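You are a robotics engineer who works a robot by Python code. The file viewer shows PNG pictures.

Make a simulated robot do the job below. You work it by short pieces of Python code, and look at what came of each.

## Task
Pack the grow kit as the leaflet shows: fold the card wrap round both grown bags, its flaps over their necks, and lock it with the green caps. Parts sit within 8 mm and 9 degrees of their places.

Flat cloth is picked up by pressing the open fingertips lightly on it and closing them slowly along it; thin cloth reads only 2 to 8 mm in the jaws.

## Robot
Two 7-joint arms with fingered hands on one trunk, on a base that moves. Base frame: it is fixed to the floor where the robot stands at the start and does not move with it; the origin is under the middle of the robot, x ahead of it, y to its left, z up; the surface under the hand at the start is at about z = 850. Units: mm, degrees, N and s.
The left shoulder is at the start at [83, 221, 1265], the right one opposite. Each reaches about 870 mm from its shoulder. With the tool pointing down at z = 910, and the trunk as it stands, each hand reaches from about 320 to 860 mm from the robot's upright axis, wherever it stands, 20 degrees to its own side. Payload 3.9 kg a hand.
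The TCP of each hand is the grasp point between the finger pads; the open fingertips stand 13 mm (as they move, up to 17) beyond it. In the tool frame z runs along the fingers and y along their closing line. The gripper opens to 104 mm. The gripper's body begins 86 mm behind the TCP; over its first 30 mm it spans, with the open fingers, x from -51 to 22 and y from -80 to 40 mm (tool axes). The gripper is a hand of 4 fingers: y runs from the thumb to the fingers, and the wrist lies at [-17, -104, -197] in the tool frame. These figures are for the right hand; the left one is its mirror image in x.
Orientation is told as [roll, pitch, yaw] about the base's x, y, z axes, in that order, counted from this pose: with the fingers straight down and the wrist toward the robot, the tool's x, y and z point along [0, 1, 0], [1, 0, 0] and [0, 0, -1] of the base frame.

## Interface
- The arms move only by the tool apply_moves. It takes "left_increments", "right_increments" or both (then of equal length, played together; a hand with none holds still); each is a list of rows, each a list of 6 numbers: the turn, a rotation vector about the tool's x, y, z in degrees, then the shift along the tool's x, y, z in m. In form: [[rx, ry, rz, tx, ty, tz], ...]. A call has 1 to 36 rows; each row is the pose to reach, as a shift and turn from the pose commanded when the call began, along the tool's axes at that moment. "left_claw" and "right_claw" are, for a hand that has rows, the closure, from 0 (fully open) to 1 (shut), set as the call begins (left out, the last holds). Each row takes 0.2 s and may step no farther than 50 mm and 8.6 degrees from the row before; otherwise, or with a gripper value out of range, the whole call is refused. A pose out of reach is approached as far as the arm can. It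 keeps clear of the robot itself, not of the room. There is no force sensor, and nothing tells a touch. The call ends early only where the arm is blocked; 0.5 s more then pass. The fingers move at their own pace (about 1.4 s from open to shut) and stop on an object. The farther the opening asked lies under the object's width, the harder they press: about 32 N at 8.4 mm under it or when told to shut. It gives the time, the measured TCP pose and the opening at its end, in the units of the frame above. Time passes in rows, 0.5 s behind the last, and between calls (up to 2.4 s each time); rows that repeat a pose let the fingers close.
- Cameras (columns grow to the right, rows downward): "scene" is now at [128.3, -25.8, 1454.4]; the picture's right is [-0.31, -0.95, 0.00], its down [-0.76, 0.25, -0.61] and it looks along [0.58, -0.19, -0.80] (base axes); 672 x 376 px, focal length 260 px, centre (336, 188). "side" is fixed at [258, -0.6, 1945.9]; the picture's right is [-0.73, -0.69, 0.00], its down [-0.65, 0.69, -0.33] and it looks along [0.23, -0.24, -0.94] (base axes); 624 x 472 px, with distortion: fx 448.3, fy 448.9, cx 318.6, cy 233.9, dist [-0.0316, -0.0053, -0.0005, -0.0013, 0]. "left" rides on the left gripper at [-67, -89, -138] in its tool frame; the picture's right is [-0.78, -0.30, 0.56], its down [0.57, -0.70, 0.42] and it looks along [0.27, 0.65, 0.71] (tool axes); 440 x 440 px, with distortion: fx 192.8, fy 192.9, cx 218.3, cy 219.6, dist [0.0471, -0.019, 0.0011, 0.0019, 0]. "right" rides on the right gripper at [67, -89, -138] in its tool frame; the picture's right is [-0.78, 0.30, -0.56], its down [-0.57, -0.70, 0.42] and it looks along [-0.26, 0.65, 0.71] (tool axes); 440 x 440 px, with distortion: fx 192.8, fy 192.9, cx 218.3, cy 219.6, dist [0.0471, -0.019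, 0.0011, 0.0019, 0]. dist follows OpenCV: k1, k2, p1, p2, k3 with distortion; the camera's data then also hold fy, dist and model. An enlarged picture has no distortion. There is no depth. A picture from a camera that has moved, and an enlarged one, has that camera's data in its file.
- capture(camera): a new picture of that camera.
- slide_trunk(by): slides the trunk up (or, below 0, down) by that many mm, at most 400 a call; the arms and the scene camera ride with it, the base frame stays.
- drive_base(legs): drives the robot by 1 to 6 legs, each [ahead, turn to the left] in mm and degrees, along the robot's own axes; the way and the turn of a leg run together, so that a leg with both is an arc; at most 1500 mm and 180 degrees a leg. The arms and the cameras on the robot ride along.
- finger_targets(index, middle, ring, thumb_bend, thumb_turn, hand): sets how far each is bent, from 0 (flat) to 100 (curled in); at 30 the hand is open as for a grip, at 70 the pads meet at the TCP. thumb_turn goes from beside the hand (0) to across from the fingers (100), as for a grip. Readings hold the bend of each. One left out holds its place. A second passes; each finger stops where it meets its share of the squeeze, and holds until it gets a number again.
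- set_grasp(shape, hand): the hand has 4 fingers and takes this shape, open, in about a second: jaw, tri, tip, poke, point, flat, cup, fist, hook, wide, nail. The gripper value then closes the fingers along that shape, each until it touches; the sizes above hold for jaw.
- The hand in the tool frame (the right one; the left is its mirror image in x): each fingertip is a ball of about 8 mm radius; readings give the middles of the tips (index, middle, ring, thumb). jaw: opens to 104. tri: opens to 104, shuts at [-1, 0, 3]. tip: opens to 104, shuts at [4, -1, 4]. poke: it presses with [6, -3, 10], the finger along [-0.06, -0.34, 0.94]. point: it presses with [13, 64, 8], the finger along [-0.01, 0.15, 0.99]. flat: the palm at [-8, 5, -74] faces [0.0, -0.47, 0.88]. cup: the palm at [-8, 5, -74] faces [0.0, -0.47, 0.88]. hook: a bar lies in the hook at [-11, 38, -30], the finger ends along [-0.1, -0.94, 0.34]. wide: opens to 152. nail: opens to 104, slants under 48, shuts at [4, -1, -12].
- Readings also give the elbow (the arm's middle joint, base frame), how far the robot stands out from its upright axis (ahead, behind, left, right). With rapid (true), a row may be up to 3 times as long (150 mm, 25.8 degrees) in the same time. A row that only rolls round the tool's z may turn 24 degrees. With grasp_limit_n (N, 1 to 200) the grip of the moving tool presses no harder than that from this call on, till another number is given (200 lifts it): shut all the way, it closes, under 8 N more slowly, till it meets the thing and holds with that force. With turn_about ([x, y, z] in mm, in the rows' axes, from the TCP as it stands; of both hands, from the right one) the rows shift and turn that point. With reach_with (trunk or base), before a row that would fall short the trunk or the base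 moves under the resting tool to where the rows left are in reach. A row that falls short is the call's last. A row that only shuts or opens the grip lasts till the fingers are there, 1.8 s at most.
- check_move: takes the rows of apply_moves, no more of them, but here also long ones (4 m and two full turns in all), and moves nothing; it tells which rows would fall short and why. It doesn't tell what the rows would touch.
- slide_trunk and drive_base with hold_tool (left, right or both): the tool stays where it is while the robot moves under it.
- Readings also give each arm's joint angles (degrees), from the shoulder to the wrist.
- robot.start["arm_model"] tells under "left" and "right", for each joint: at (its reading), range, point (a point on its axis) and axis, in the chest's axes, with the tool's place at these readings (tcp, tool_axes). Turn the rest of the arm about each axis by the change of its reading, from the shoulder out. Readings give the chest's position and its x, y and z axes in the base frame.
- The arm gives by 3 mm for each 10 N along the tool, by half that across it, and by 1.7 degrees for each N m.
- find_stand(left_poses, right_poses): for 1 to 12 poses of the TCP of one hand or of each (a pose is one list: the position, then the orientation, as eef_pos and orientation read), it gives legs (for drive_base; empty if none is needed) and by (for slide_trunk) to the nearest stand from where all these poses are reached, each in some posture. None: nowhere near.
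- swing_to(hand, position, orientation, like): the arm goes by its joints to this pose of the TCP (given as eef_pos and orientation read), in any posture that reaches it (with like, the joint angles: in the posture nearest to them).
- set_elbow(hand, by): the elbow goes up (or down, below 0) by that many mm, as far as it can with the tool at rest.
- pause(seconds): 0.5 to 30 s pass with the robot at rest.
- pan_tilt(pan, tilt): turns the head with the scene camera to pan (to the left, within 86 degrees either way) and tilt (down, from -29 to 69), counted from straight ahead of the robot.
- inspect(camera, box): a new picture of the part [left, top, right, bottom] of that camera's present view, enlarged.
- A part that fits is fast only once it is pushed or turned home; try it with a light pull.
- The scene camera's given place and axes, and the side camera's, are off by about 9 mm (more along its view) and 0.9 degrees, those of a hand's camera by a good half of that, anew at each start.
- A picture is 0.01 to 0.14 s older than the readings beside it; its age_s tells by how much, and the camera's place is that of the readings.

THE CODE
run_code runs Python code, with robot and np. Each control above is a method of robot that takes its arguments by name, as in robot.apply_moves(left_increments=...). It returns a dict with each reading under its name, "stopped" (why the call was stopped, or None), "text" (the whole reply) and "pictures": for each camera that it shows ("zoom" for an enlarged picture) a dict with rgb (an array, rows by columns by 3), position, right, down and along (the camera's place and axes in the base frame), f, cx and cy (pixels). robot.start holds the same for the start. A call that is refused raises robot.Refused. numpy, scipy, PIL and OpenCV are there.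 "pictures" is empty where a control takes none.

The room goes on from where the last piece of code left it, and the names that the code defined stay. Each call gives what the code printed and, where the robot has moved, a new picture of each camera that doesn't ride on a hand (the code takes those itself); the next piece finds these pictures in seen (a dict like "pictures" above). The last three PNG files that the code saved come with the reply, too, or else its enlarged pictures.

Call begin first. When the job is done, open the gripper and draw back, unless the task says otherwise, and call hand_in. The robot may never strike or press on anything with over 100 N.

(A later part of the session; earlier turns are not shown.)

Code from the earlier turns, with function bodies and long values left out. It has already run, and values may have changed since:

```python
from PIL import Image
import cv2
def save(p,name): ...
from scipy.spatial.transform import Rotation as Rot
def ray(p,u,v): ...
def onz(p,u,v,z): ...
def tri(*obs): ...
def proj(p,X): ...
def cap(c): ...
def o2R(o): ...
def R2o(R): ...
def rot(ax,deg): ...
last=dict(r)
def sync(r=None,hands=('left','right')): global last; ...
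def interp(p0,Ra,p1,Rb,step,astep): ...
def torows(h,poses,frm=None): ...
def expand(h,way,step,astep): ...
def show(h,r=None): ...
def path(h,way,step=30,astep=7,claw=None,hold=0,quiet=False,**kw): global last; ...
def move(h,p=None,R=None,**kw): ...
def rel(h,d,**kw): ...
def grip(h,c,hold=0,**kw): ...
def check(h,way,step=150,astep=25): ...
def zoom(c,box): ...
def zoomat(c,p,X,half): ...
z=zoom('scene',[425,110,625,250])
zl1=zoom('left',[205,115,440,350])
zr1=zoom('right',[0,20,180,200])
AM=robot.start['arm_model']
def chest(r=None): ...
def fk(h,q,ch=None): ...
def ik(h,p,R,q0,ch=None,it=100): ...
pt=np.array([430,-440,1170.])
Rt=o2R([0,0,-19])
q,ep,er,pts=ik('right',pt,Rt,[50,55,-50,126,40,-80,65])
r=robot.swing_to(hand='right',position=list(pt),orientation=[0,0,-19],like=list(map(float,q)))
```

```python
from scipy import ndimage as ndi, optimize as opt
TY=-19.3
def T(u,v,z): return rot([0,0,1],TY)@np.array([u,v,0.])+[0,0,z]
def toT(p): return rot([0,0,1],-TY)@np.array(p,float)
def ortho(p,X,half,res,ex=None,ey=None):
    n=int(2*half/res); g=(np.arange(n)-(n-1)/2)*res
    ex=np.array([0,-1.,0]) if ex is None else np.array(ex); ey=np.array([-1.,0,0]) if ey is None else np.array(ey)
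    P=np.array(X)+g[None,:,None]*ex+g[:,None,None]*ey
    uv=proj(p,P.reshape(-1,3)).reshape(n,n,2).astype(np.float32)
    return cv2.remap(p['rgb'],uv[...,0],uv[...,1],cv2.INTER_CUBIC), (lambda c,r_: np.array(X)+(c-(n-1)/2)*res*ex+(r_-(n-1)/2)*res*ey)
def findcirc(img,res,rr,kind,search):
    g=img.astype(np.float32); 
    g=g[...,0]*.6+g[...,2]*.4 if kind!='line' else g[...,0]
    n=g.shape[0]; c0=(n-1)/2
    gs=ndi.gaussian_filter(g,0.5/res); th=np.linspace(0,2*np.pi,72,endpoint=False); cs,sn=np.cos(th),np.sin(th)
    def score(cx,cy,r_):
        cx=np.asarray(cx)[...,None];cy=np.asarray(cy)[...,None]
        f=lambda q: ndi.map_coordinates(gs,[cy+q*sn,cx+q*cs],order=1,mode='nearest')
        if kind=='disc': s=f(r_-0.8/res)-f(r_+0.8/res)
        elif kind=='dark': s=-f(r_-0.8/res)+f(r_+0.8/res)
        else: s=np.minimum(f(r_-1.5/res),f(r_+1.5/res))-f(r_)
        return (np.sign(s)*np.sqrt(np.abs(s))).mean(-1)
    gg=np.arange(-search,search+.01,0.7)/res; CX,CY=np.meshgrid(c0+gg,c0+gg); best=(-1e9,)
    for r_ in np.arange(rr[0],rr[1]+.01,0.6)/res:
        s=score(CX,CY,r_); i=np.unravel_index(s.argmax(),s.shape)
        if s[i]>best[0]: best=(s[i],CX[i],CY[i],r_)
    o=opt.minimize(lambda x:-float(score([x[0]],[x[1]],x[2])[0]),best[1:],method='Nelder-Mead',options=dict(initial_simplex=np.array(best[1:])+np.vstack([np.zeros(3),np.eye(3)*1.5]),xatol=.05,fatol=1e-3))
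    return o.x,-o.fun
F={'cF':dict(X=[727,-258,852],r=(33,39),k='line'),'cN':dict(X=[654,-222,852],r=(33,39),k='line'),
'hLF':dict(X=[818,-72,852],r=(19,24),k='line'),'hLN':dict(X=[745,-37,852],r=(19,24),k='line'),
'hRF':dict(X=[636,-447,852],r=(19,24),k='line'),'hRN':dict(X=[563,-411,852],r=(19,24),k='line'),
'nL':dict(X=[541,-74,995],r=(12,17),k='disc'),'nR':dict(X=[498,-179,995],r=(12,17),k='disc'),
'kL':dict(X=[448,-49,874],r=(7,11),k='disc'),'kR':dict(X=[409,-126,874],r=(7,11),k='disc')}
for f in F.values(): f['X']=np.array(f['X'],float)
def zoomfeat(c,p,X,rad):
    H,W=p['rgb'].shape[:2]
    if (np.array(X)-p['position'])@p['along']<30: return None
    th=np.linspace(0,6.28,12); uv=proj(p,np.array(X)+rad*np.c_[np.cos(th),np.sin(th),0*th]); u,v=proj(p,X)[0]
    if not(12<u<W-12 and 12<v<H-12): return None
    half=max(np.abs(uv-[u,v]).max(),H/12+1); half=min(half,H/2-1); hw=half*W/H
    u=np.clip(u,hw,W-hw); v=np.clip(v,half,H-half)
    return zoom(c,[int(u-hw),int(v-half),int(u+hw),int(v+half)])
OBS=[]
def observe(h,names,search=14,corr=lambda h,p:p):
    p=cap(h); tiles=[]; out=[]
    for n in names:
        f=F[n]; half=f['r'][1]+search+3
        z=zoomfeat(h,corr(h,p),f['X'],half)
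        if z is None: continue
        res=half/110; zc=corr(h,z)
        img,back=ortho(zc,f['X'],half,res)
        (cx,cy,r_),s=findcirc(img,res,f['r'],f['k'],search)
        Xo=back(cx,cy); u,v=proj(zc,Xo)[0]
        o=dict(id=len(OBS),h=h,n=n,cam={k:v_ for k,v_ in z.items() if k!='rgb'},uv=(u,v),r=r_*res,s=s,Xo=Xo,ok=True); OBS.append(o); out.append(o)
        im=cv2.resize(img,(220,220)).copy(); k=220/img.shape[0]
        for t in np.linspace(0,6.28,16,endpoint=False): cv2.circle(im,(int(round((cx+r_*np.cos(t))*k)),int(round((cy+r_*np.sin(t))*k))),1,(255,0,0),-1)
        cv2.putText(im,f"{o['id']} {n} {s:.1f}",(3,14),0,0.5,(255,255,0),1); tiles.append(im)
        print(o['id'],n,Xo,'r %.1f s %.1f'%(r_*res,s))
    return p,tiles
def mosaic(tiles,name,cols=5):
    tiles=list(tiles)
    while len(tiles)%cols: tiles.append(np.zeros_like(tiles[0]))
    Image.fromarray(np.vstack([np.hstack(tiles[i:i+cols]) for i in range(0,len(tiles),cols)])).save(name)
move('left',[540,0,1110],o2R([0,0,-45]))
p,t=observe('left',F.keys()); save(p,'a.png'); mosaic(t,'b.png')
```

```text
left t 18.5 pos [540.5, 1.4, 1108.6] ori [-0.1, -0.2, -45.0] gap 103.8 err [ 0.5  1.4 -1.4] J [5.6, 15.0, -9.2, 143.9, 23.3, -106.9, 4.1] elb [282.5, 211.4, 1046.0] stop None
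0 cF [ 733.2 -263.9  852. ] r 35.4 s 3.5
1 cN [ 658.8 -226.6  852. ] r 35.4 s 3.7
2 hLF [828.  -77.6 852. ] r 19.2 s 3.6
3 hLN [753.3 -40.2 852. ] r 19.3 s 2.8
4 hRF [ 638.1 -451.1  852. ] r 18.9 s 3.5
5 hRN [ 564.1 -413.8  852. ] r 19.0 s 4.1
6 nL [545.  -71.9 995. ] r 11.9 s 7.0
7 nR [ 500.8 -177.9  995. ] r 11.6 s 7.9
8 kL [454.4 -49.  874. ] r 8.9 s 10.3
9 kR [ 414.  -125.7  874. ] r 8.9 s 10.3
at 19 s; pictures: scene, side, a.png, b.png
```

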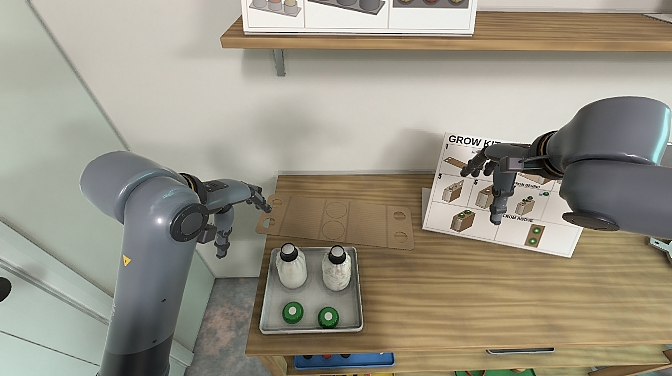

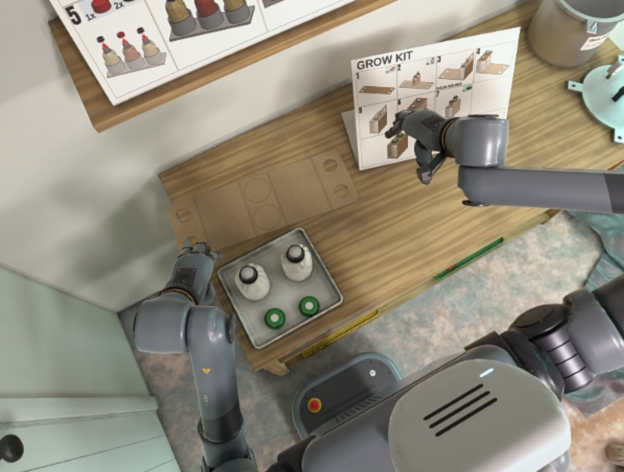

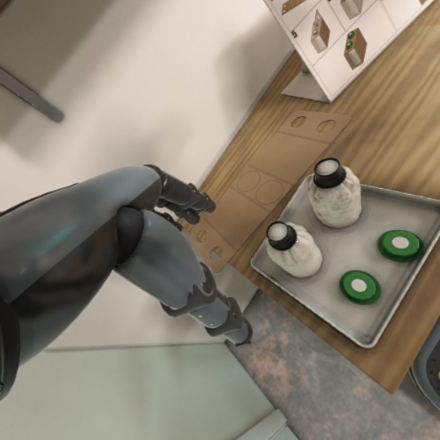

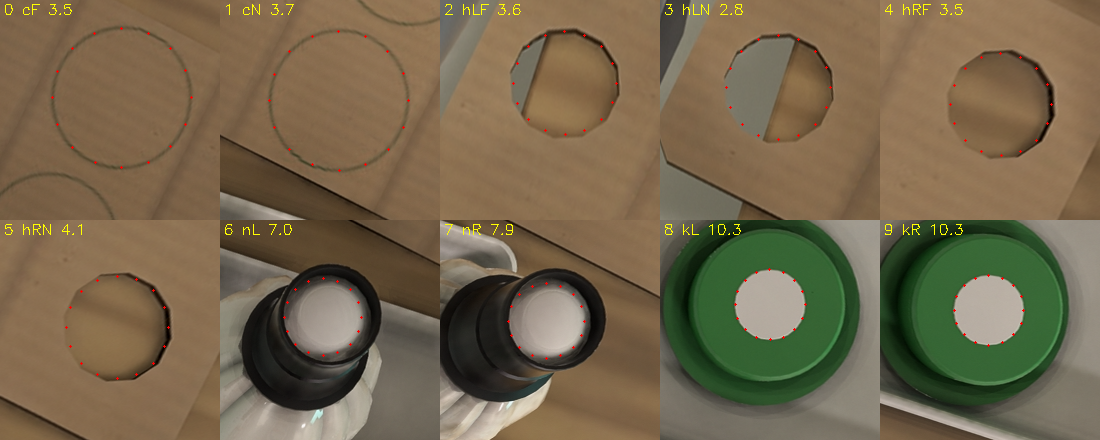

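```python
names=['cF','cN','hLF','hLN','hRF','hRN','kL','kR']
for n in ['hLF','hLN','hRF','hRN']: F[n]['r']=(17.5,21)
tiles=[]
for pos,ori in [([620,-80,1110],[0,0,-19]),([690,-120,1050],[0,0,-50]),([640,-140,1090],[0,15,-75]),([590,-60,1120],[-15,0,-30])]:
    if not move('left',pos,o2R(ori),hold=2): break
    p,t=observe('left',names); tiles+=t
mosaic(tiles,'b.png',8)
```

```text
left t 20.2 pos [621.5, -79.6, 1108.4] ori [0.0, -0.2, -19.0] gap 103.8 err [ 1.5  0.4 -1.6] J [22.6, 12.4, -21.8, 121.6, 2.7, -103.8, 31.0] elb [352.1, 159.5, 1066.0] stop None
10 cF [ 729.9 -260.8  852. ] r 35.2 s 3.7
11 cN [ 656.1 -224.1  852. ] r 35.1 s 3.9
12 hLF [823.8 -74.  852. ] r 19.3 s 3.8
13 hLN [749.4 -36.8 852. ] r 19.6 s 2.8
14 hRF [ 635.9 -448.2  852. ] r 19.0 s 2.4
left t 21.8 pos [689.1, -119.8, 1049.1] ori [-0.2, -0.1, -49.8] gap 103.8 err [-0.9  0.2 -0.9] J [29.0, 16.8, -17.3, 101.7, 27.9, -84.2, 1.9] elb [387.2, 166.2, 1089.3] stop None
15 cF [ 731.1 -262.2  852. ] r 35.5 s 3.9
16 cN [ 656.6 -225.3  852. ] r 35.4 s 3.8
17 hLF [831.6 -58.1 852. ] r 19.4 s -0.4
18 hLN [756.7 -42.7 852. ] r 18.5 s 0.1
19 hRF [ 637.2 -451.   852. ] r 19.0 s 3.8
20 hRN [ 563.  -413.8  852. ] r 19.1 s 4.3
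21 kR [ 423. -112.  874.] r 7.0 s 0.0
left t 23.6 pos [640.4, -139.6, 1088.7] ori [0.1, 15.1, -74.9] gap 103.8 err [ 0.4  0.4 -1.3] J [41.7, 17.4, -21.5, 97.7, 43.5, -103.4, -10.9] elb [433.6, 136.6, 1135.8] stop None
22 cF [ 729.8 -263.8  852. ] r 35.3 s 3.3
23 cN [ 655.8 -226.8  852. ] r 35.2 s 3.8
24 hLF [824.6 -76.  852. ] r 17.8 s 0.8
25 hLN [729.9 -25.9 852. ] r 19.9 s -0.4
26 hRF [ 635.8 -452.3  852. ] r 19.0 s 3.6
27 hRN [ 562.  -414.8  852. ] r 19.1 s 4.0
left t 25.9 pos [591.4, -59.3, 1118.9] ori [-14.9, 0.0, -29.9] gap 103.8 err [ 1.4  0.7 -1.1] J [15.4, 13.2, -9.4, 131.2, 24.8, -101.6, 24.7] elb [328.7, 180.9, 1056.4] stop None
28 cF [ 730.2 -260.8  852. ] r 35.3 s 3.7
29 cN [ 656.2 -223.9  852. ] r 35.2 s 3.7
30 hLF [824.2 -74.7 852. ] r 19.3 s 1.9
31 hLN [759.4 -43.1 852. ] r 17.4 s -0.4
32 hRF [ 636.1 -448.1  852. ] r 18.9 s 3.6
33 hRN [ 562.5 -411.2  852. ] r 19.0 s 4.2
34 kL [453.1 -48.1 874. ] r 8.9 s 10.3
35 kR [ 413.  -124.8  874. ] r 8.9 s 10.4
at 26 s; pictures: scene, side, b.png
```

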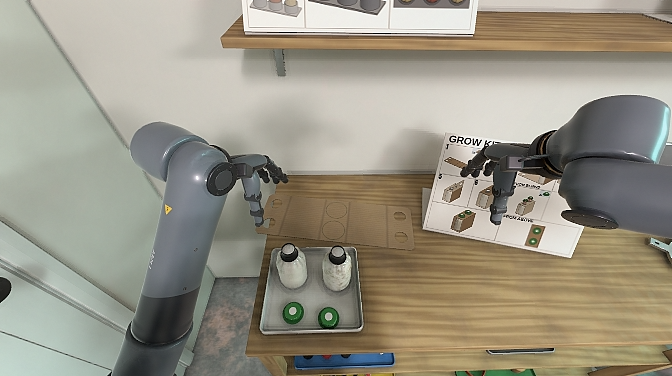

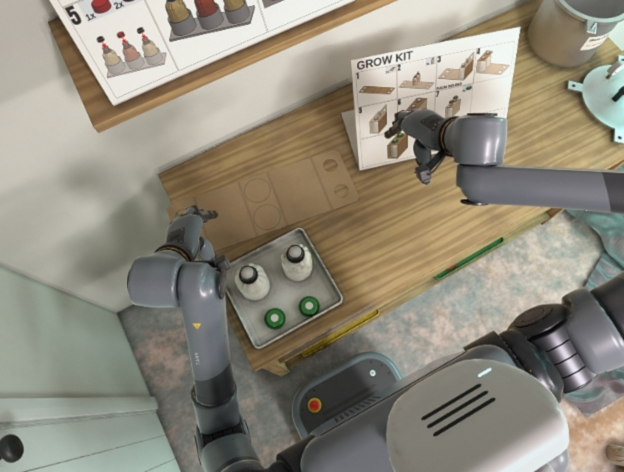

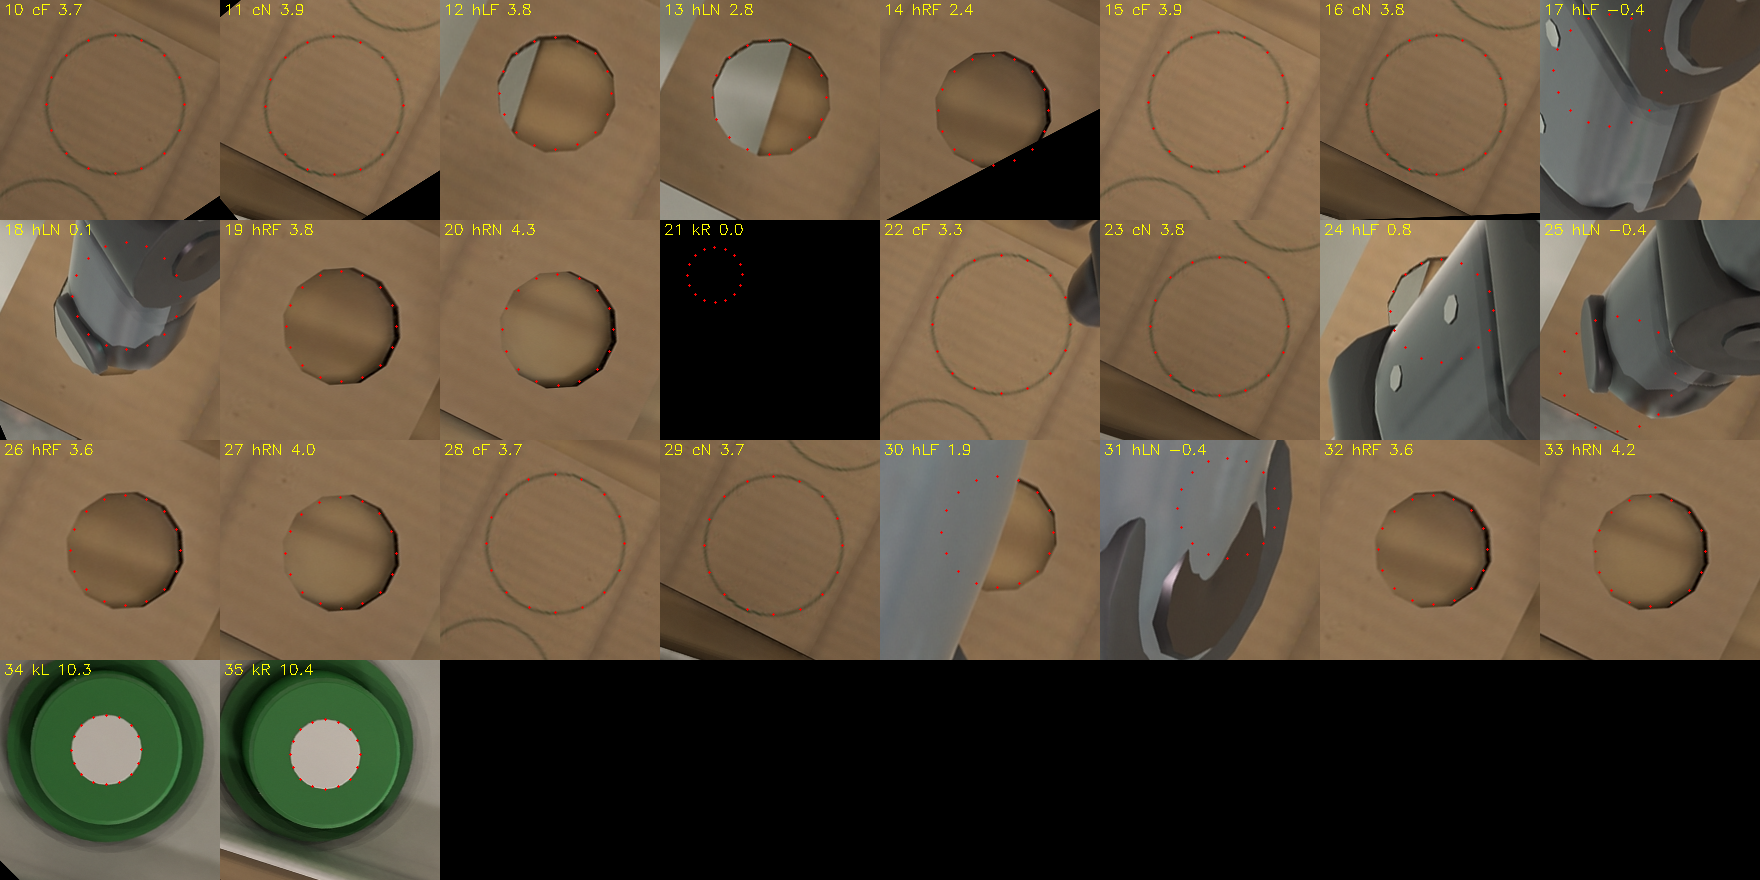

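```python
move('left',[650,90,1100],o2R([0,0,-19]),hold=2)
p,tiles=observe('left',names)
for pos,ori in [([520,-340,1110],[0,0,0]),([610,-350,1060],[0,0,20]),([480,-260,1110],[0,0,20]),([600,-290,1090],[10,10,40]),([520,-340,1020],[0,-20,-15])]:
    if not move('right',pos,o2R(ori),hold=2): break
    p,t=observe('right',names); tiles+=t
mosaic(tiles,'b.png',8)
```

```text
left t 27.7 pos [651.5, 91.2, 1099.2] ori [0.1, 0.0, -19.1] gap 103.8 err [ 1.5  1.2 -0.8] J [9.3, 24.5, 1.7, 128.9, 21.1, -98.8, 16.1] elb [316.5, 251.0, 1067.4] stop None
36 cF [ 728.8 -260.5  852. ] r 35.1 s 3.6
37 cN [ 654.9 -223.9  852. ] r 35.1 s 2.8
38 hLF [822.  -75.4 852. ] r 19.1 s 3.3
39 hLN [747.9 -38.7 852. ] r 19.1 s 2.6
right t 29.5 pos [520.6, -341.0, 1109.7] ori [-0.1, 0.5, 0.1] gap 103.8 err [ 0.6 -1.  -0.3] J [38.0, 69.1, -42.0, 131.2, 50.1, -69.9, 48.6] elb [120.0, -538.1, 1256.4] stop None
40 cF [ 727.1 -259.5  852. ] r 34.4 s 4.0
41 cN [ 654.5 -224.   852. ] r 34.4 s 4.1
42 hLF [814.6 -77.4 852. ] r 18.6 s 4.1
43 hLN [742.4 -42.  852. ] r 18.6 s 3.1
44 hRF [ 637.9 -445.9  852. ] r 18.8 s 4.0
45 hRN [ 564.8 -410.1  852. ] r 18.9 s 4.5
right t 31.2 pos [609.6, -350.6, 1060.8] ori [-0.1, 0.4, 19.9] gap 103.9 err [-0.4 -0.6  0.8] J [46.7, 56.4, -48.6, 105.9, 62.4, -58.2, 15.4] elb [183.1, -510.9, 1238.2] stop None
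46 cF [ 730.8 -256.8  852. ] r 34.6 s 3.9
47 cN [ 657.8 -221.2  852. ] r 34.6 s 4.1
48 hLF [818.8 -74.1 852. ] r 18.7 s 4.6
49 hLN [746.1 -38.8 852. ] r 18.8 s 3.4
50 hRF [ 635.2 -438.4  852. ] r 16.9 s -0.1
51 hRN [ 567.7 -407.8  852. ] r 19.0 s 4.8
right t 33.2 pos [477.9, -261.2, 1110.4] ori [-0.1, 0.4, 19.8] gap 103.9 err [-2.1 -1.2  0.4] J [38.4, 68.4, -43.8, 140.2, 54.7, -66.9, 38.1] elb [123.8, -534.8, 1253.0] stop None
52 cF [ 730.9 -257.8  852. ] r 34.8 s 4.0
53 cN [ 657.5 -222.   852. ] r 34.7 s 4.0
54 hLF [818.9 -74.  852. ] r 18.8 s 3.7
55 hLN [745.8 -38.4 852. ] r 18.8 s 3.3
56 hRF [ 640.8 -446.5  852. ] r 18.4 s 1.4
57 hRN [ 567.8 -409.3  852. ] r 19.4 s 1.4
58 kL [454. -53. 874.] r 8.8 s 10.8
59 kR [ 415.  -128.6  874. ] r 8.8 s 11.1
right t 34.9 pos [598.9, -290.3, 1088.9] ori [10.3, 10.1, 40.1] gap 103.9 err [-1.1 -0.3 -1.1] J [58.5, 47.2, -48.2, 94.3, 86.0, -74.9, -3.8] elb [246.0, -482.6, 1253.4] stop None
60 cF [ 729.8 -256.1  852. ] r 34.7 s 2.3
61 cN [ 656.3 -220.7  852. ] r 34.7 s 4.0
62 hLF [818.1 -71.9 852. ] r 18.8 s 4.5
63 hLN [744.7 -36.8 852. ] r 18.9 s 3.4
64 hRF [ 640.1 -444.   852. ] r 19.0 s 4.2
65 hRN [ 566.4 -408.1  852. ] r 18.9 s 4.5
66 kL [454.7 -54.2 874. ] r 8.7 s 10.7
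67 kR [ 415.9 -129.8  874. ] r 8.8 s 11.2
right t 37.7 pos [518.7, -340.6, 1021.6] ori [0.0, -19.7, -14.9] gap 103.9 err [-1.3 -0.6  1.6] J [12.4, 55.3, -46.3, 127.8, -6.7, -61.4, 69.9] elb [56.3, -491.0, 1147.4] stop None
68 cF [ 730.8 -260.7  852. ] r 34.6 s 4.2
69 cN [ 657.9 -224.7  852. ] r 34.7 s 4.0
70 hLF [816.5 -77.9 852. ] r 20.1 s 2.2
71 hRF [ 640.5 -448.8  852. ] r 18.8 s 4.1
72 hRN [ 567.  -412.8  852. ] r 19.1 s 2.5
at 38 s; pictures: scene, side, b.png
```

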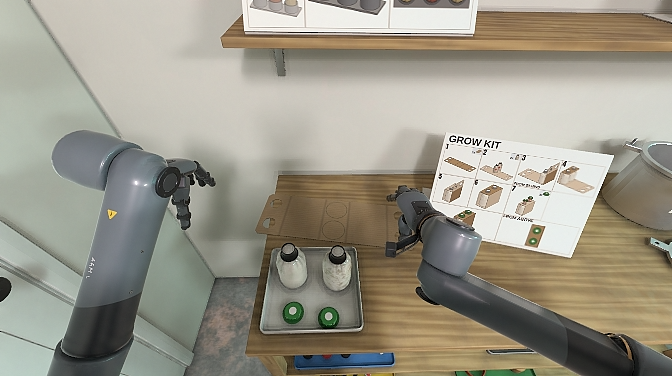

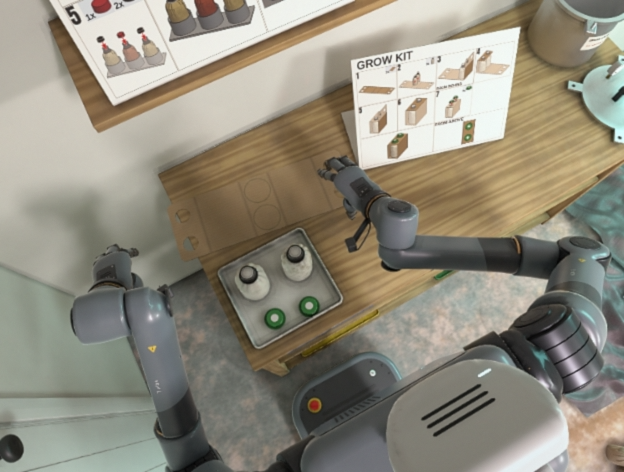

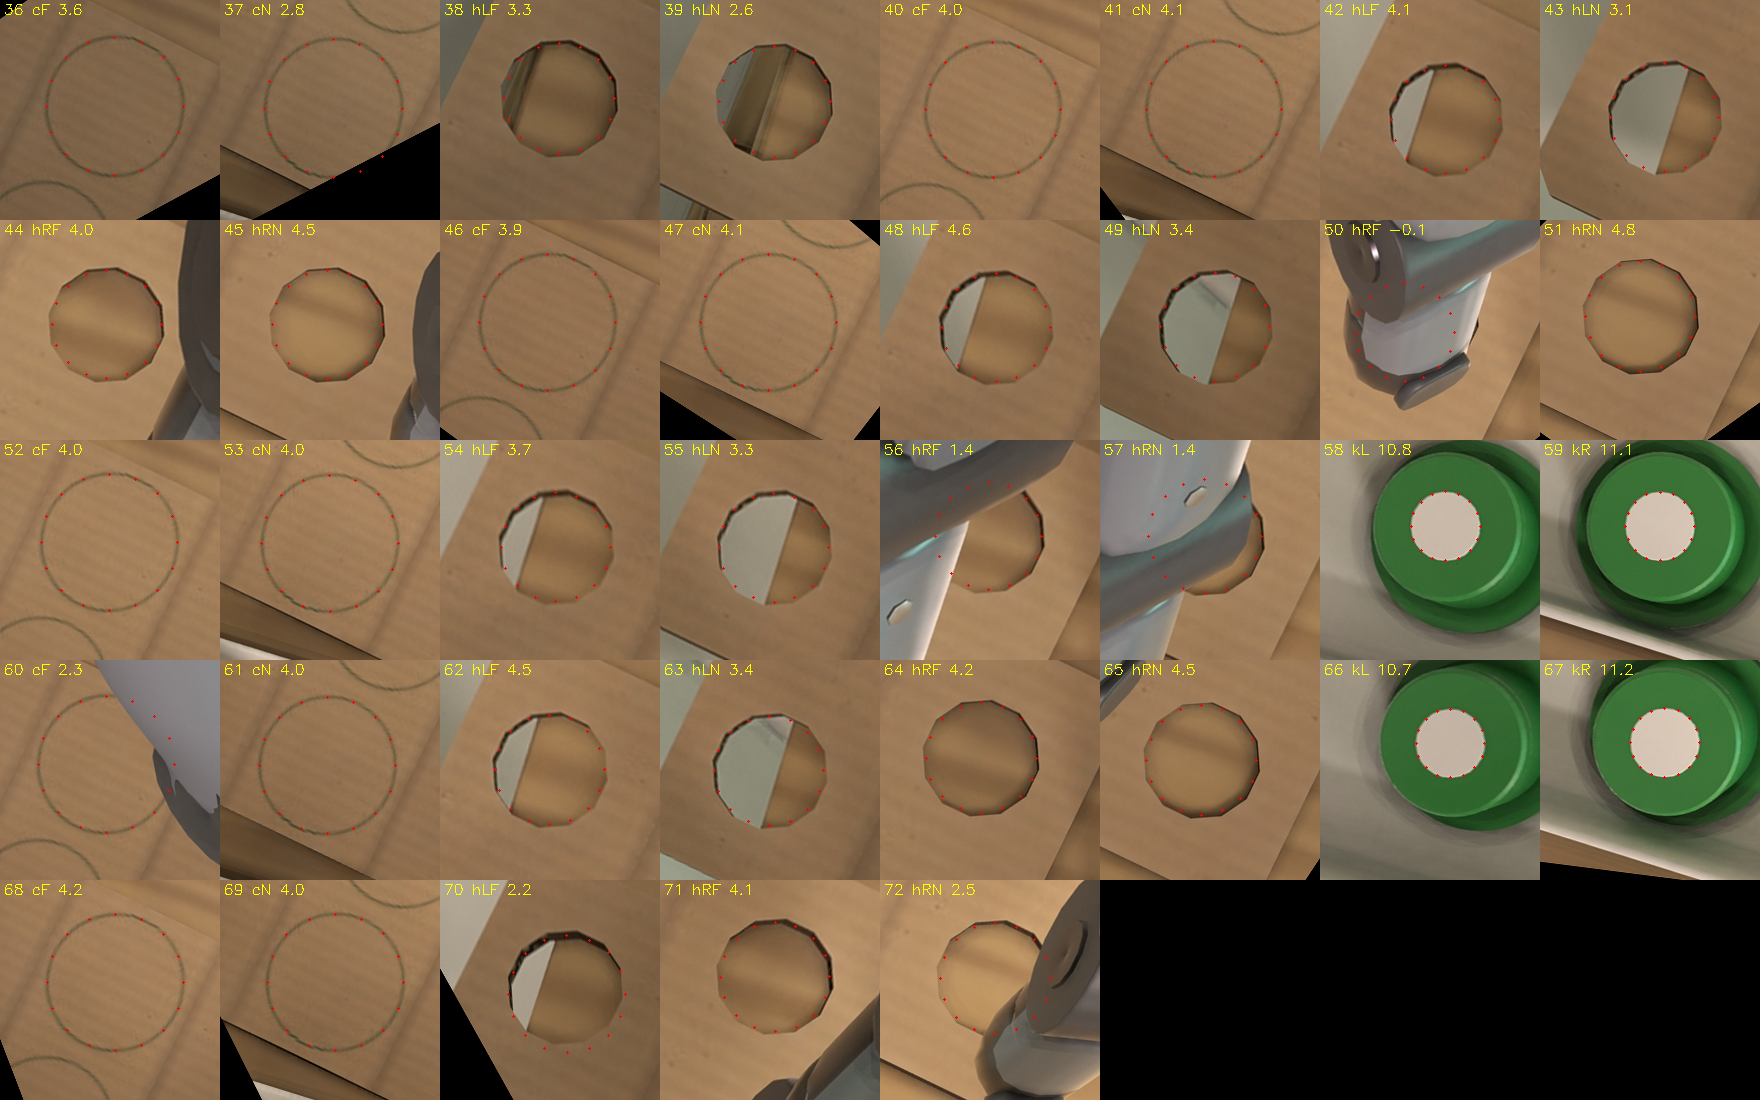

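```python
bad={6,7,17,18,21,24,25,30,31,50,56,57,70,14,72}
for o in OBS: o['ok']=o['id'] not in bad
CAL={'left':np.zeros(6),'right':np.zeros(6),'scene':np.zeros(6),'side':np.zeros(6)}
def applycal(p,x):
    C=np.array([p['right'],p['down'],p['along']],float).T
    C2=C@Rot.from_rotvec(np.radians(x[3:])).as_matrix()
    q=dict(p); q['position']=np.array(p['position'])+C@x[:3]; q['right'],q['down'],q['along']=C2.T; return q
def corr(h,p): return applycal(p,CAL[h])
def bundle(ob,verbose=True):
    ns=sorted({o['n'] for o in ob}); views=sorted({tuple(np.round(o['cam']['position'],1)) for o in ob})
    def res(x):
        out=[]; cal={'left':x[:6],'right':x[6:12]}; Xs=x[12:12+3*len(ns)].reshape(-1,3); V=x[12+3*len(ns):].reshape(-1,6)
        for o in ob:
            c=applycal(o['cam'],cal[o['h']]+V[views.index(tuple(np.round(o['cam']['position'],1)))]); oo,d=ray(c,*o['uv']); e=Xs[ns.index(o['n'])]-oo
            out+=list((e-d*(e@d))/0.3)
        out+=list(x[:12]/np.tile([4,4,4,.5,.5,.5],2)); out+=list((V/[.3,.3,.3,.07,.07,.07]).ravel())
        return np.array(out)
    x0=np.r_[CAL['left'],CAL['right'],np.concatenate([F[n]['X'] for n in ns]),np.zeros(6*len(views))]
    s=opt.least_squares(res,x0,loss='soft_l1'); sig=np.sqrt(np.diag(np.linalg.inv(s.jac.T@s.jac)))
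    CAL['left'],CAL['right']=s.x[:6],s.x[6:12]
    for i,n in enumerate(ns): F[n]['X']=s.x[12+3*i:15+3*i]; print(n,F[n]['X'],sig[12+3*i:15+3*i])
    print(np.round(s.x[:12],2).tolist(),np.round(sig[:12],2).tolist(),'rms',np.sqrt(np.mean(s.fun[:3*len(ob)]**2))*.3, np.abs(s.x[12+3*len(ns):].reshape(-1,6)).max(0).round(2).tolist())
bundle([o for o in OBS if o['ok']])
X=lambda n:F[n]['X']
print(np.linalg.norm(X('cF')-X('cN')),np.linalg.norm(X('hLF')-X('hLN')),np.linalg.norm(X('hRF')-X('hRN')),[np.linalg.norm(X(a)-X(b)) for a,b in [('cF','hLF'),('cN','hLN'),('cF','hRF'),('cN','hRN')]])
```

```text
cF [ 726.6 -259.3  853.6] [1.  1.  1.9]
cN [ 653.5 -223.3  853.5] [0.8 0.8 1.8]
hLF [817.3 -75.2 854.4] [1.2 1.  2. ]
hLN [744.2 -39.  854.4] [1.1 0.9 1.9]
hRF [ 634.8 -446.2  852.7] [1.  1.5 2. ]
hRN [ 561.7 -409.8  852.9] [0.8 1.3 1.9]
kL [451.8 -50.2 870.8] [0.8 0.7 2. ]
kR [ 411.7 -127.3  870.3] [0.8 0.8 1.9]
[2.36, 1.24, 2.42, -0.11, 0.13, -0.24, 1.37, 5.98, -4.51, 0.37, -0.15, 0.71] [1.15, 1.18, 1.26, 0.14, 0.13, 0.15, 1.26, 1.61, 1.19, 0.16, 0.16, 0.16] rms 0.0725890074139771 [0.2, 0.45, 0.38, 0.13, 0.1, 0.11]
81.46957188019903 81.50866947237772 81.70983460263143 [np.float64(205.27778892885675), np.float64(205.37868651796194), np.float64(208.17234886200683), np.float64(207.86553168227942)]
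at 38 s; pictures: none, as the robot has not moved
```

```python
def trial(h,way,step=40,astep=10,q=None):
    q=np.array(last[h+'_joint angles']) if q is None else q
    for p,R in way:
        q,ep,er,pts=ik(h,np.array(p,float),R,q,it=60); print(' q',q.round(0),'e %.1f %.1f'%(ep,er),'elbT',toT(pts[3]).round(0),'wristT',toT(pts[5]).round(0))
    return q
way=[([560,-330,1010],o2R([0,-55,45]))]
trial('right',way); print(check('right',way))
```

```text
q [ 15.  49. -40.  82. -13.  46.  56.] e 0.0 0.0 elbT [ 235. -423. 1130.] wristT [ 557. -333. 1037.]
every row is in reach
right fingertips at the last pose, as now bent (base frame): [[576.0, -296.0, 1057.0], [593.0, -312.0, 1057.0], [608.0, -331.0, 1059.0], [535.0, -354.0, 961.0]]
at 38 s; pictures: scene, side
```

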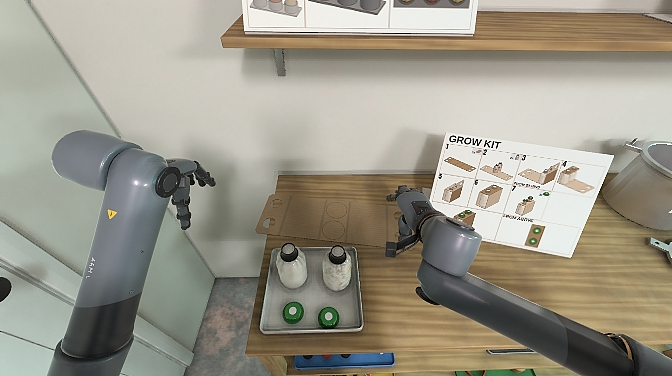

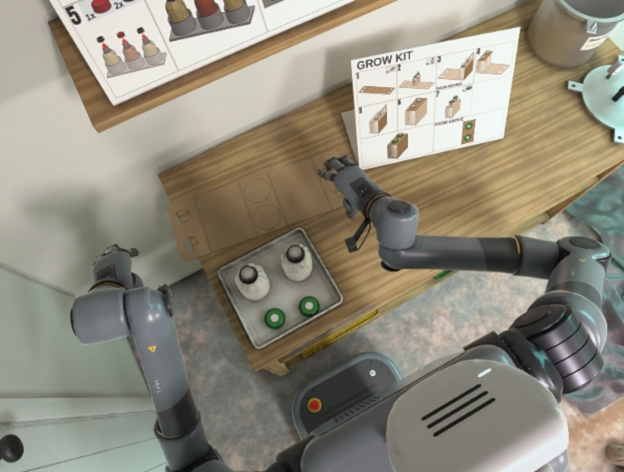

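```python
sc3=seen['scene']; sd3=seen['side']
print('leaflet',toT(onz(sd3,360,169,851)),toT(onz(sd3,505,140,851)),toT(tri((sd3,350,60),(sc3,446,132))[0]),toT(onz(sd3,341,113,851)))
print('tray',[toT(onz(sd3,*a,868)) for a in [(218,268),(301,226),(344,300),(256,349)]])
move('right',[545,-315,1010],o2R([0,-55,45]),hold=2)
p,t=observe('right',names,corr=lambda h,p:p); save(p,'a.png'); mosaic(t,'b.png')
zb=zoomfeat('right',corr('right',p),[498,-179,930],85); save(zb,'c.png'); zb=corr('right',zb)
```

```text
leaflet [ 700.9 -279.2  851. ] [ 593.3 -688.5  851. ] [ 844.5 -308.8 1114.9] [ 882.6 -318.4  851. ]
tray [array([616. , 173.6, 868. ]), array([620.7, -59.5, 868. ]), array([401.7, -66.5, 868. ]), array([394.5, 171.7, 868. ])]
right t 40.5 pos [544.1, -316.0, 1012.5] ori [0.3, -55.0, 45.0] gap 103.9 err [-0.9 -1.   2.5] J [11.6, 49.5, -39.1, 86.6, -13.8, 43.8, 56.2] elb [63.6, -475.5, 1128.2] stop None
73 cF [ 732.9 -256.2  853.6] r 35.1 s 2.7
74 cN [ 658.7 -219.8  853.5] r 35.0 s 3.4
75 hLF [817.1 -76.  854.4] r 19.3 s 1.5
76 hLN [743.6 -41.2 854.4] r 19.9 s 1.4
at 41 s; pictures: scene, side, a.png, b.png, c.png
```

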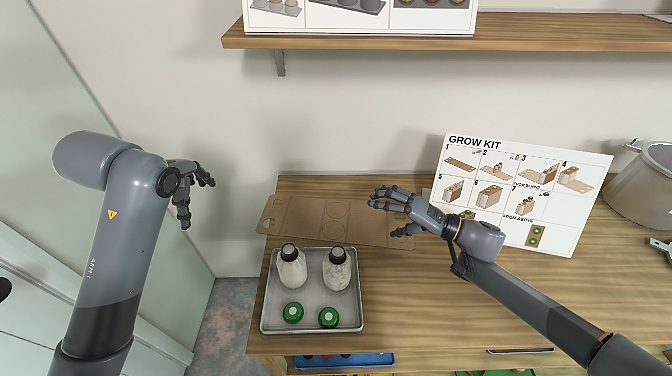

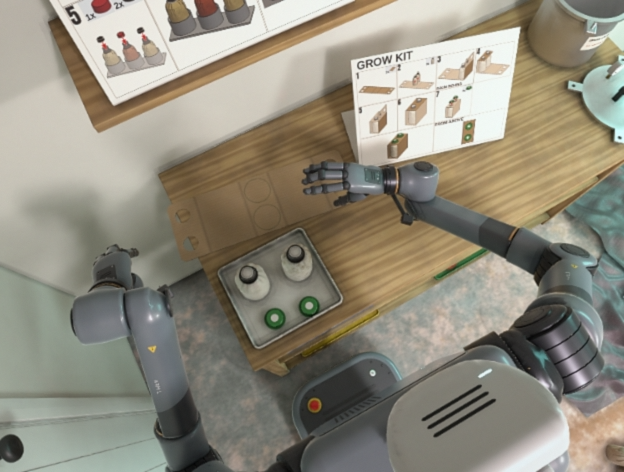

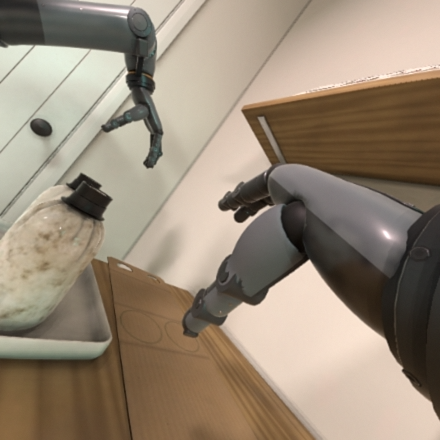

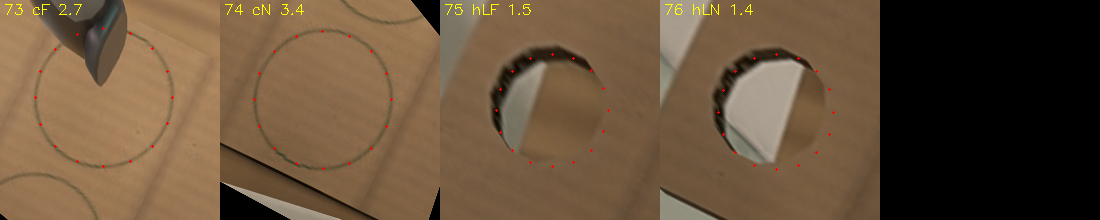

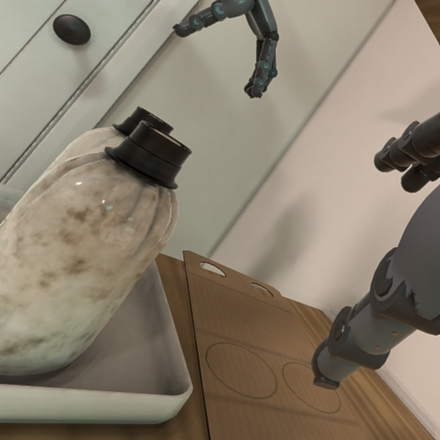

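```python
for o in OBS:
    if o['id'] in (75,76): o['ok']=False
bundle([o for o in OBS if o['ok']])
def gridimg(img,half,res,x0,y0,stepmm=10,flipy=True,flipx=False):
    im=img.copy(); n=im.shape[0]; ov=im.copy()
    for k in range(int(np.ceil((x0-half)/stepmm)),int((x0+half)//stepmm)+1):
        c=int(round((n-1)/2+(-1 if flipx else 1)*(k*stepmm-x0)/res)); cv2.line(ov,(c,0),(c,n),(0,255,255),1); cv2.putText(im,str(k*stepmm),(c+2,10),0,.33,(255,255,0),1); cv2.putText(ov,str(k*stepmm),(c+2,10),0,.33,(255,255,0),1)
    for k in range(int(np.ceil((y0-half)/stepmm)),int((y0+half)//stepmm)+1):
        c=int(round((n-1)/2+(-1 if flipy else 1)*(k*stepmm-y0)/res)); cv2.line(ov,(0,c),(n,c),(0,255,255),1); cv2.putText(im,str(k*stepmm),(2,c-2),0,.33,(255,255,0),1); cv2.putText(ov,str(k*stepmm),(2,c-2),0,.33,(255,255,0),1)
    return cv2.addWeighted(im,.75,ov,.25,0)
def upright(h,X,half,n=600,stepmm=10,ex=None):
    X=np.array(X,float); p=corr(h,cap(h)); d=X-p['position']; d[2]=0; d/=np.linalg.norm(d)
    ex=np.array([d[1],-d[0],0]) if ex is None else np.array(ex)
    z=corr(h,zoombox(h,p,[X+a*half*ex+b*half*np.array([0,0,1]) for a in(-1,1) for b in(-1,1)]))
    img,back=ortho(z,X,half,2*half/n,ex,np.array([0,0,-1.]))
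    return gridimg(img,half,2*half/n,0,X[2],stepmm),z,ex
def zoombox(c,p,pts):
    H,W=p['rgb'].shape[:2]; uv=proj(p,pts); lo=np.clip(uv.min(0),0,[W,H]); hi=np.clip(uv.max(0),0,[W,H]); u,v=(lo+hi)/2
    half=min(max((hi[1]-lo[1])/2,(hi[0]-lo[0])/2*H/W,H/14),H/2); hw=half*W/H
    u=np.clip(u,hw,W-hw); v=np.clip(v,half,H-half)
    return zoom(c,[int(u-hw),int(v-half),int(u+hw),int(v+half)])
for o in OBS[6:8]:
    c=corr('left',o['cam']); print(o['n'],[onz(c,*o['uv'],z) for z in (990,995,1000)])
im,zn1,ex=upright('right',[498,-179,985],35); Image.fromarray(im).save('a.png'); print(ex,zn1['position'])
im,zn2,ex=upright('right',[498,-179,930],90); Image.fromarray(im).save('b.png')
```

```text
cF [ 727.3 -259.4  852.1] [0.8 0.9 1.1]
cN [ 654.  -223.4  852. ] [0.7 0.8 1. ]
hLF [817.8 -74.8 852.6] [1.1 0.9 1.2]
hLN [744.6 -38.7 852.7] [0.9 0.9 1.2]
hRF [ 635.7 -446.8  851.4] [0.9 1.4 1.4]
hRN [ 562.3 -410.4  851.6] [0.7 1.1 1.3]
kL [451.7 -50.4 869.4] [0.7 0.7 1.3]
kR [ 411.7 -127.7  869. ] [0.7 0.7 1.2]
[2.47, 1.71, 3.19, -0.14, 0.15, -0.35, 1.47, 6.03, -3.68, 0.35, -0.19, 0.59] [1.1, 1.15, 0.95, 0.14, 0.14, 0.12, 1.19, 1.35, 0.88, 0.16, 0.15, 0.12] rms 0.07355517498884931 [0.22, 0.43, 0.34, 0.14, 0.12, 0.12]
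nL [array([544.3, -72.2, 990. ]), array([542.1, -70.4, 995. ]), array([ 539.8,  -68.7, 1000. ])]
nR [array([ 500.7, -178.9,  990. ]), array([ 499.3, -175. ,  995. ]), array([ 497.9, -171.2, 1000. ])]
[ 0.9 -0.5  0. ] [ 379.4 -390.5 1011.5]
at 41 s; pictures: a.png, b.png
```

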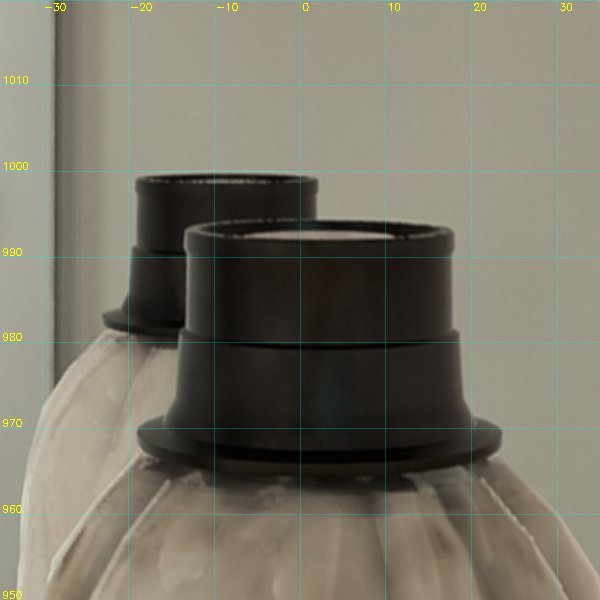

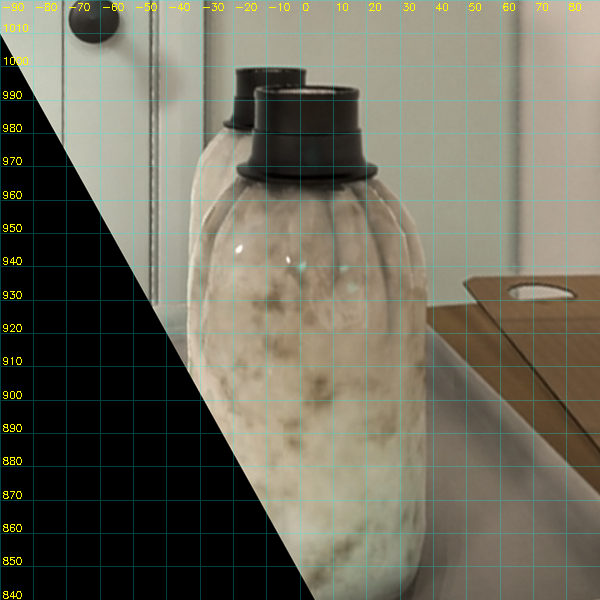

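```python
BAG={'R':np.array([500.5,-179.7]),'L':np.array([543.9,-72.7])}
move('right',[470,-420,1130],o2R([0,-15,-15]),hold=2)
p=cap('right'); save(p,'a.png')
z=zoom('scene',[470,135,620,195]); save(z,'b.png')
```

```text
right t 43.2 pos [468.9, -421.6, 1131.9] ori [-0.2, -14.8, -14.9] gap 103.9 err [-1.1 -1.6  1.9] J [19.5, 101.2, -38.0, 142.8, 25.4, -46.7, 82.6] elb [7.6, -538.8, 1373.2] stop None
at 43 s; pictures: scene, side, a.png, b.png
```

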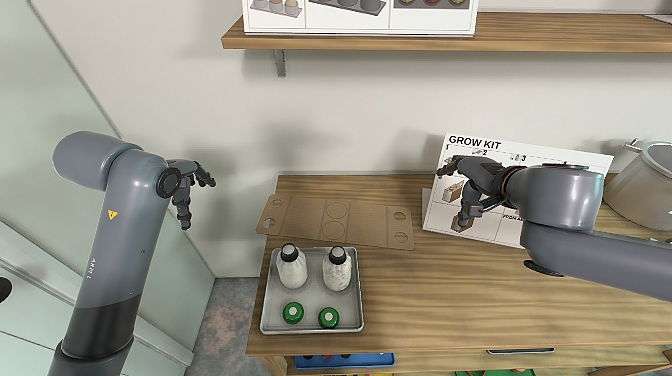

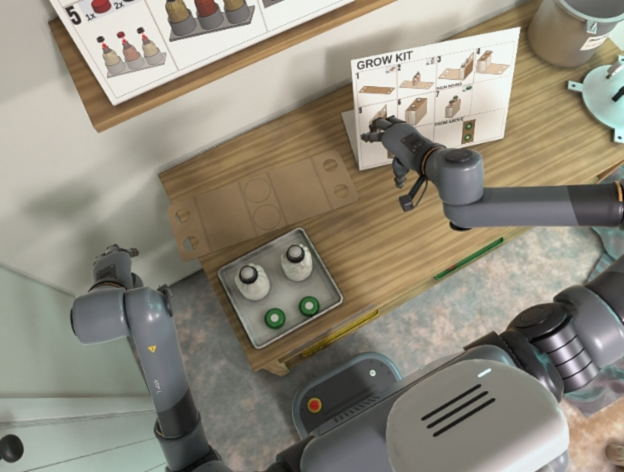

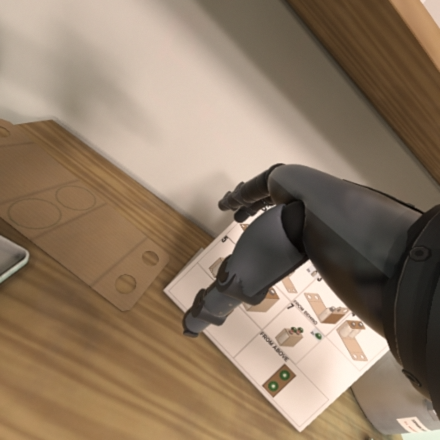

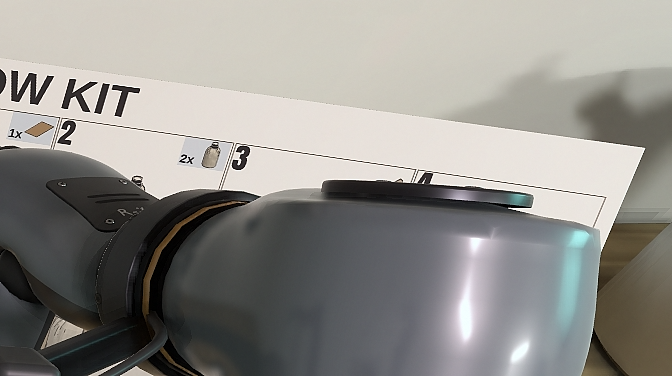

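```python
def setcard(cF,cN):
    global CO,CA,CB,CY
    CO=(cF+cN)/2; CA=cF-cN; CA[2]=0; CA/=np.linalg.norm(CA); CB=np.array([-CA[1],CA[0],0]); CY=np.degrees(np.arctan2(CA[1],CA[0]))
setcard(X('cF').copy(),X('cN').copy()); print(CO,CY)
ZZ=np.array([0,0,1.])
def C(a,b,h): return CO+a*CA+b*CB+h*ZZ
def toC(p): d=np.array(p)-CO; return np.array([d@CA,d@CB,d[2]])
def topview(h,a,b,hh,half,n=640,stepmm=10):
    Xc=C(a,b,hh); p=corr(h,cap(h))
    z=corr(h,zoombox(h,p,[Xc+i*half*CA+j*half*CB for i in(-1,1) for j in(-1,1)]))
    img,back=ortho(z,Xc,half,2*half/n,-CB,-CA)
    return gridimg(img,half,2*half/n,b,a,stepmm,flipx=True) if stepmm else img
Image.fromarray(topview('right',0,-180,0,90,720)).save('a.png')
Image.fromarray(topview('left',0,180,0,90,720)).save('b.png')
Image.fromarray(topview('right',0,0,0,90,720)).save('c.png')
r=robot.set_grasp(shape='tri',hand='right'); last=r; print(r['right_fingertips'],r['right_finger_gap'],r['right_bend'])
for c in (0.4,0.55,0.7,0.85):
    grip('right',c,quiet=True); print(c,last['right_fingertips'],last['right_finger_gap'],last['right_bend'])
```

```text
[ 690.6 -241.4  852. ] -26.170821809737845
[[12.0, 59.4, 3.2], [-10.5, 60.6, 3.7], [-29.7, -6.9, -47.6], [0.1, -60.2, 0.9]] 103.9 [30.0, 30.0, 92.0, 30.0, 98.0]
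0.4 [[10.5, 37.0, 3.7], [-11.1, 37.7, 3.8], [-30.1, -6.9, -54.2], [-0.2, -36.6, 3.1]] 58.8 [47.0, 47.0, 95.0, 47.0, 100.0]
0.55 [[9.6, 30.6, 3.5], [-10.5, 31.0, 4.3], [-30.1, -6.9, -54.2], [0.0, -31.9, 2.7]] 46.6 [52.0, 52.0, 95.0, 52.0, 100.0]
0.7 [[8.8, 22.3, 4.7], [-10.9, 22.7, 3.5], [-30.1, -6.9, -54.2], [-0.4, -23.5, 2.8]] 30.2 [58.0, 58.0, 95.0, 59.0, 100.0]
0.85 [[8.0, 15.8, 3.7], [-11.2, 14.0, 2.8], [-30.1, -6.9, -54.2], [0.7, -15.7, 3.2]] 14.1 [65.0, 65.0, 95.0, 65.0, 100.0]
at 49 s; pictures: scene, side, a.png, b.png, c.png
```

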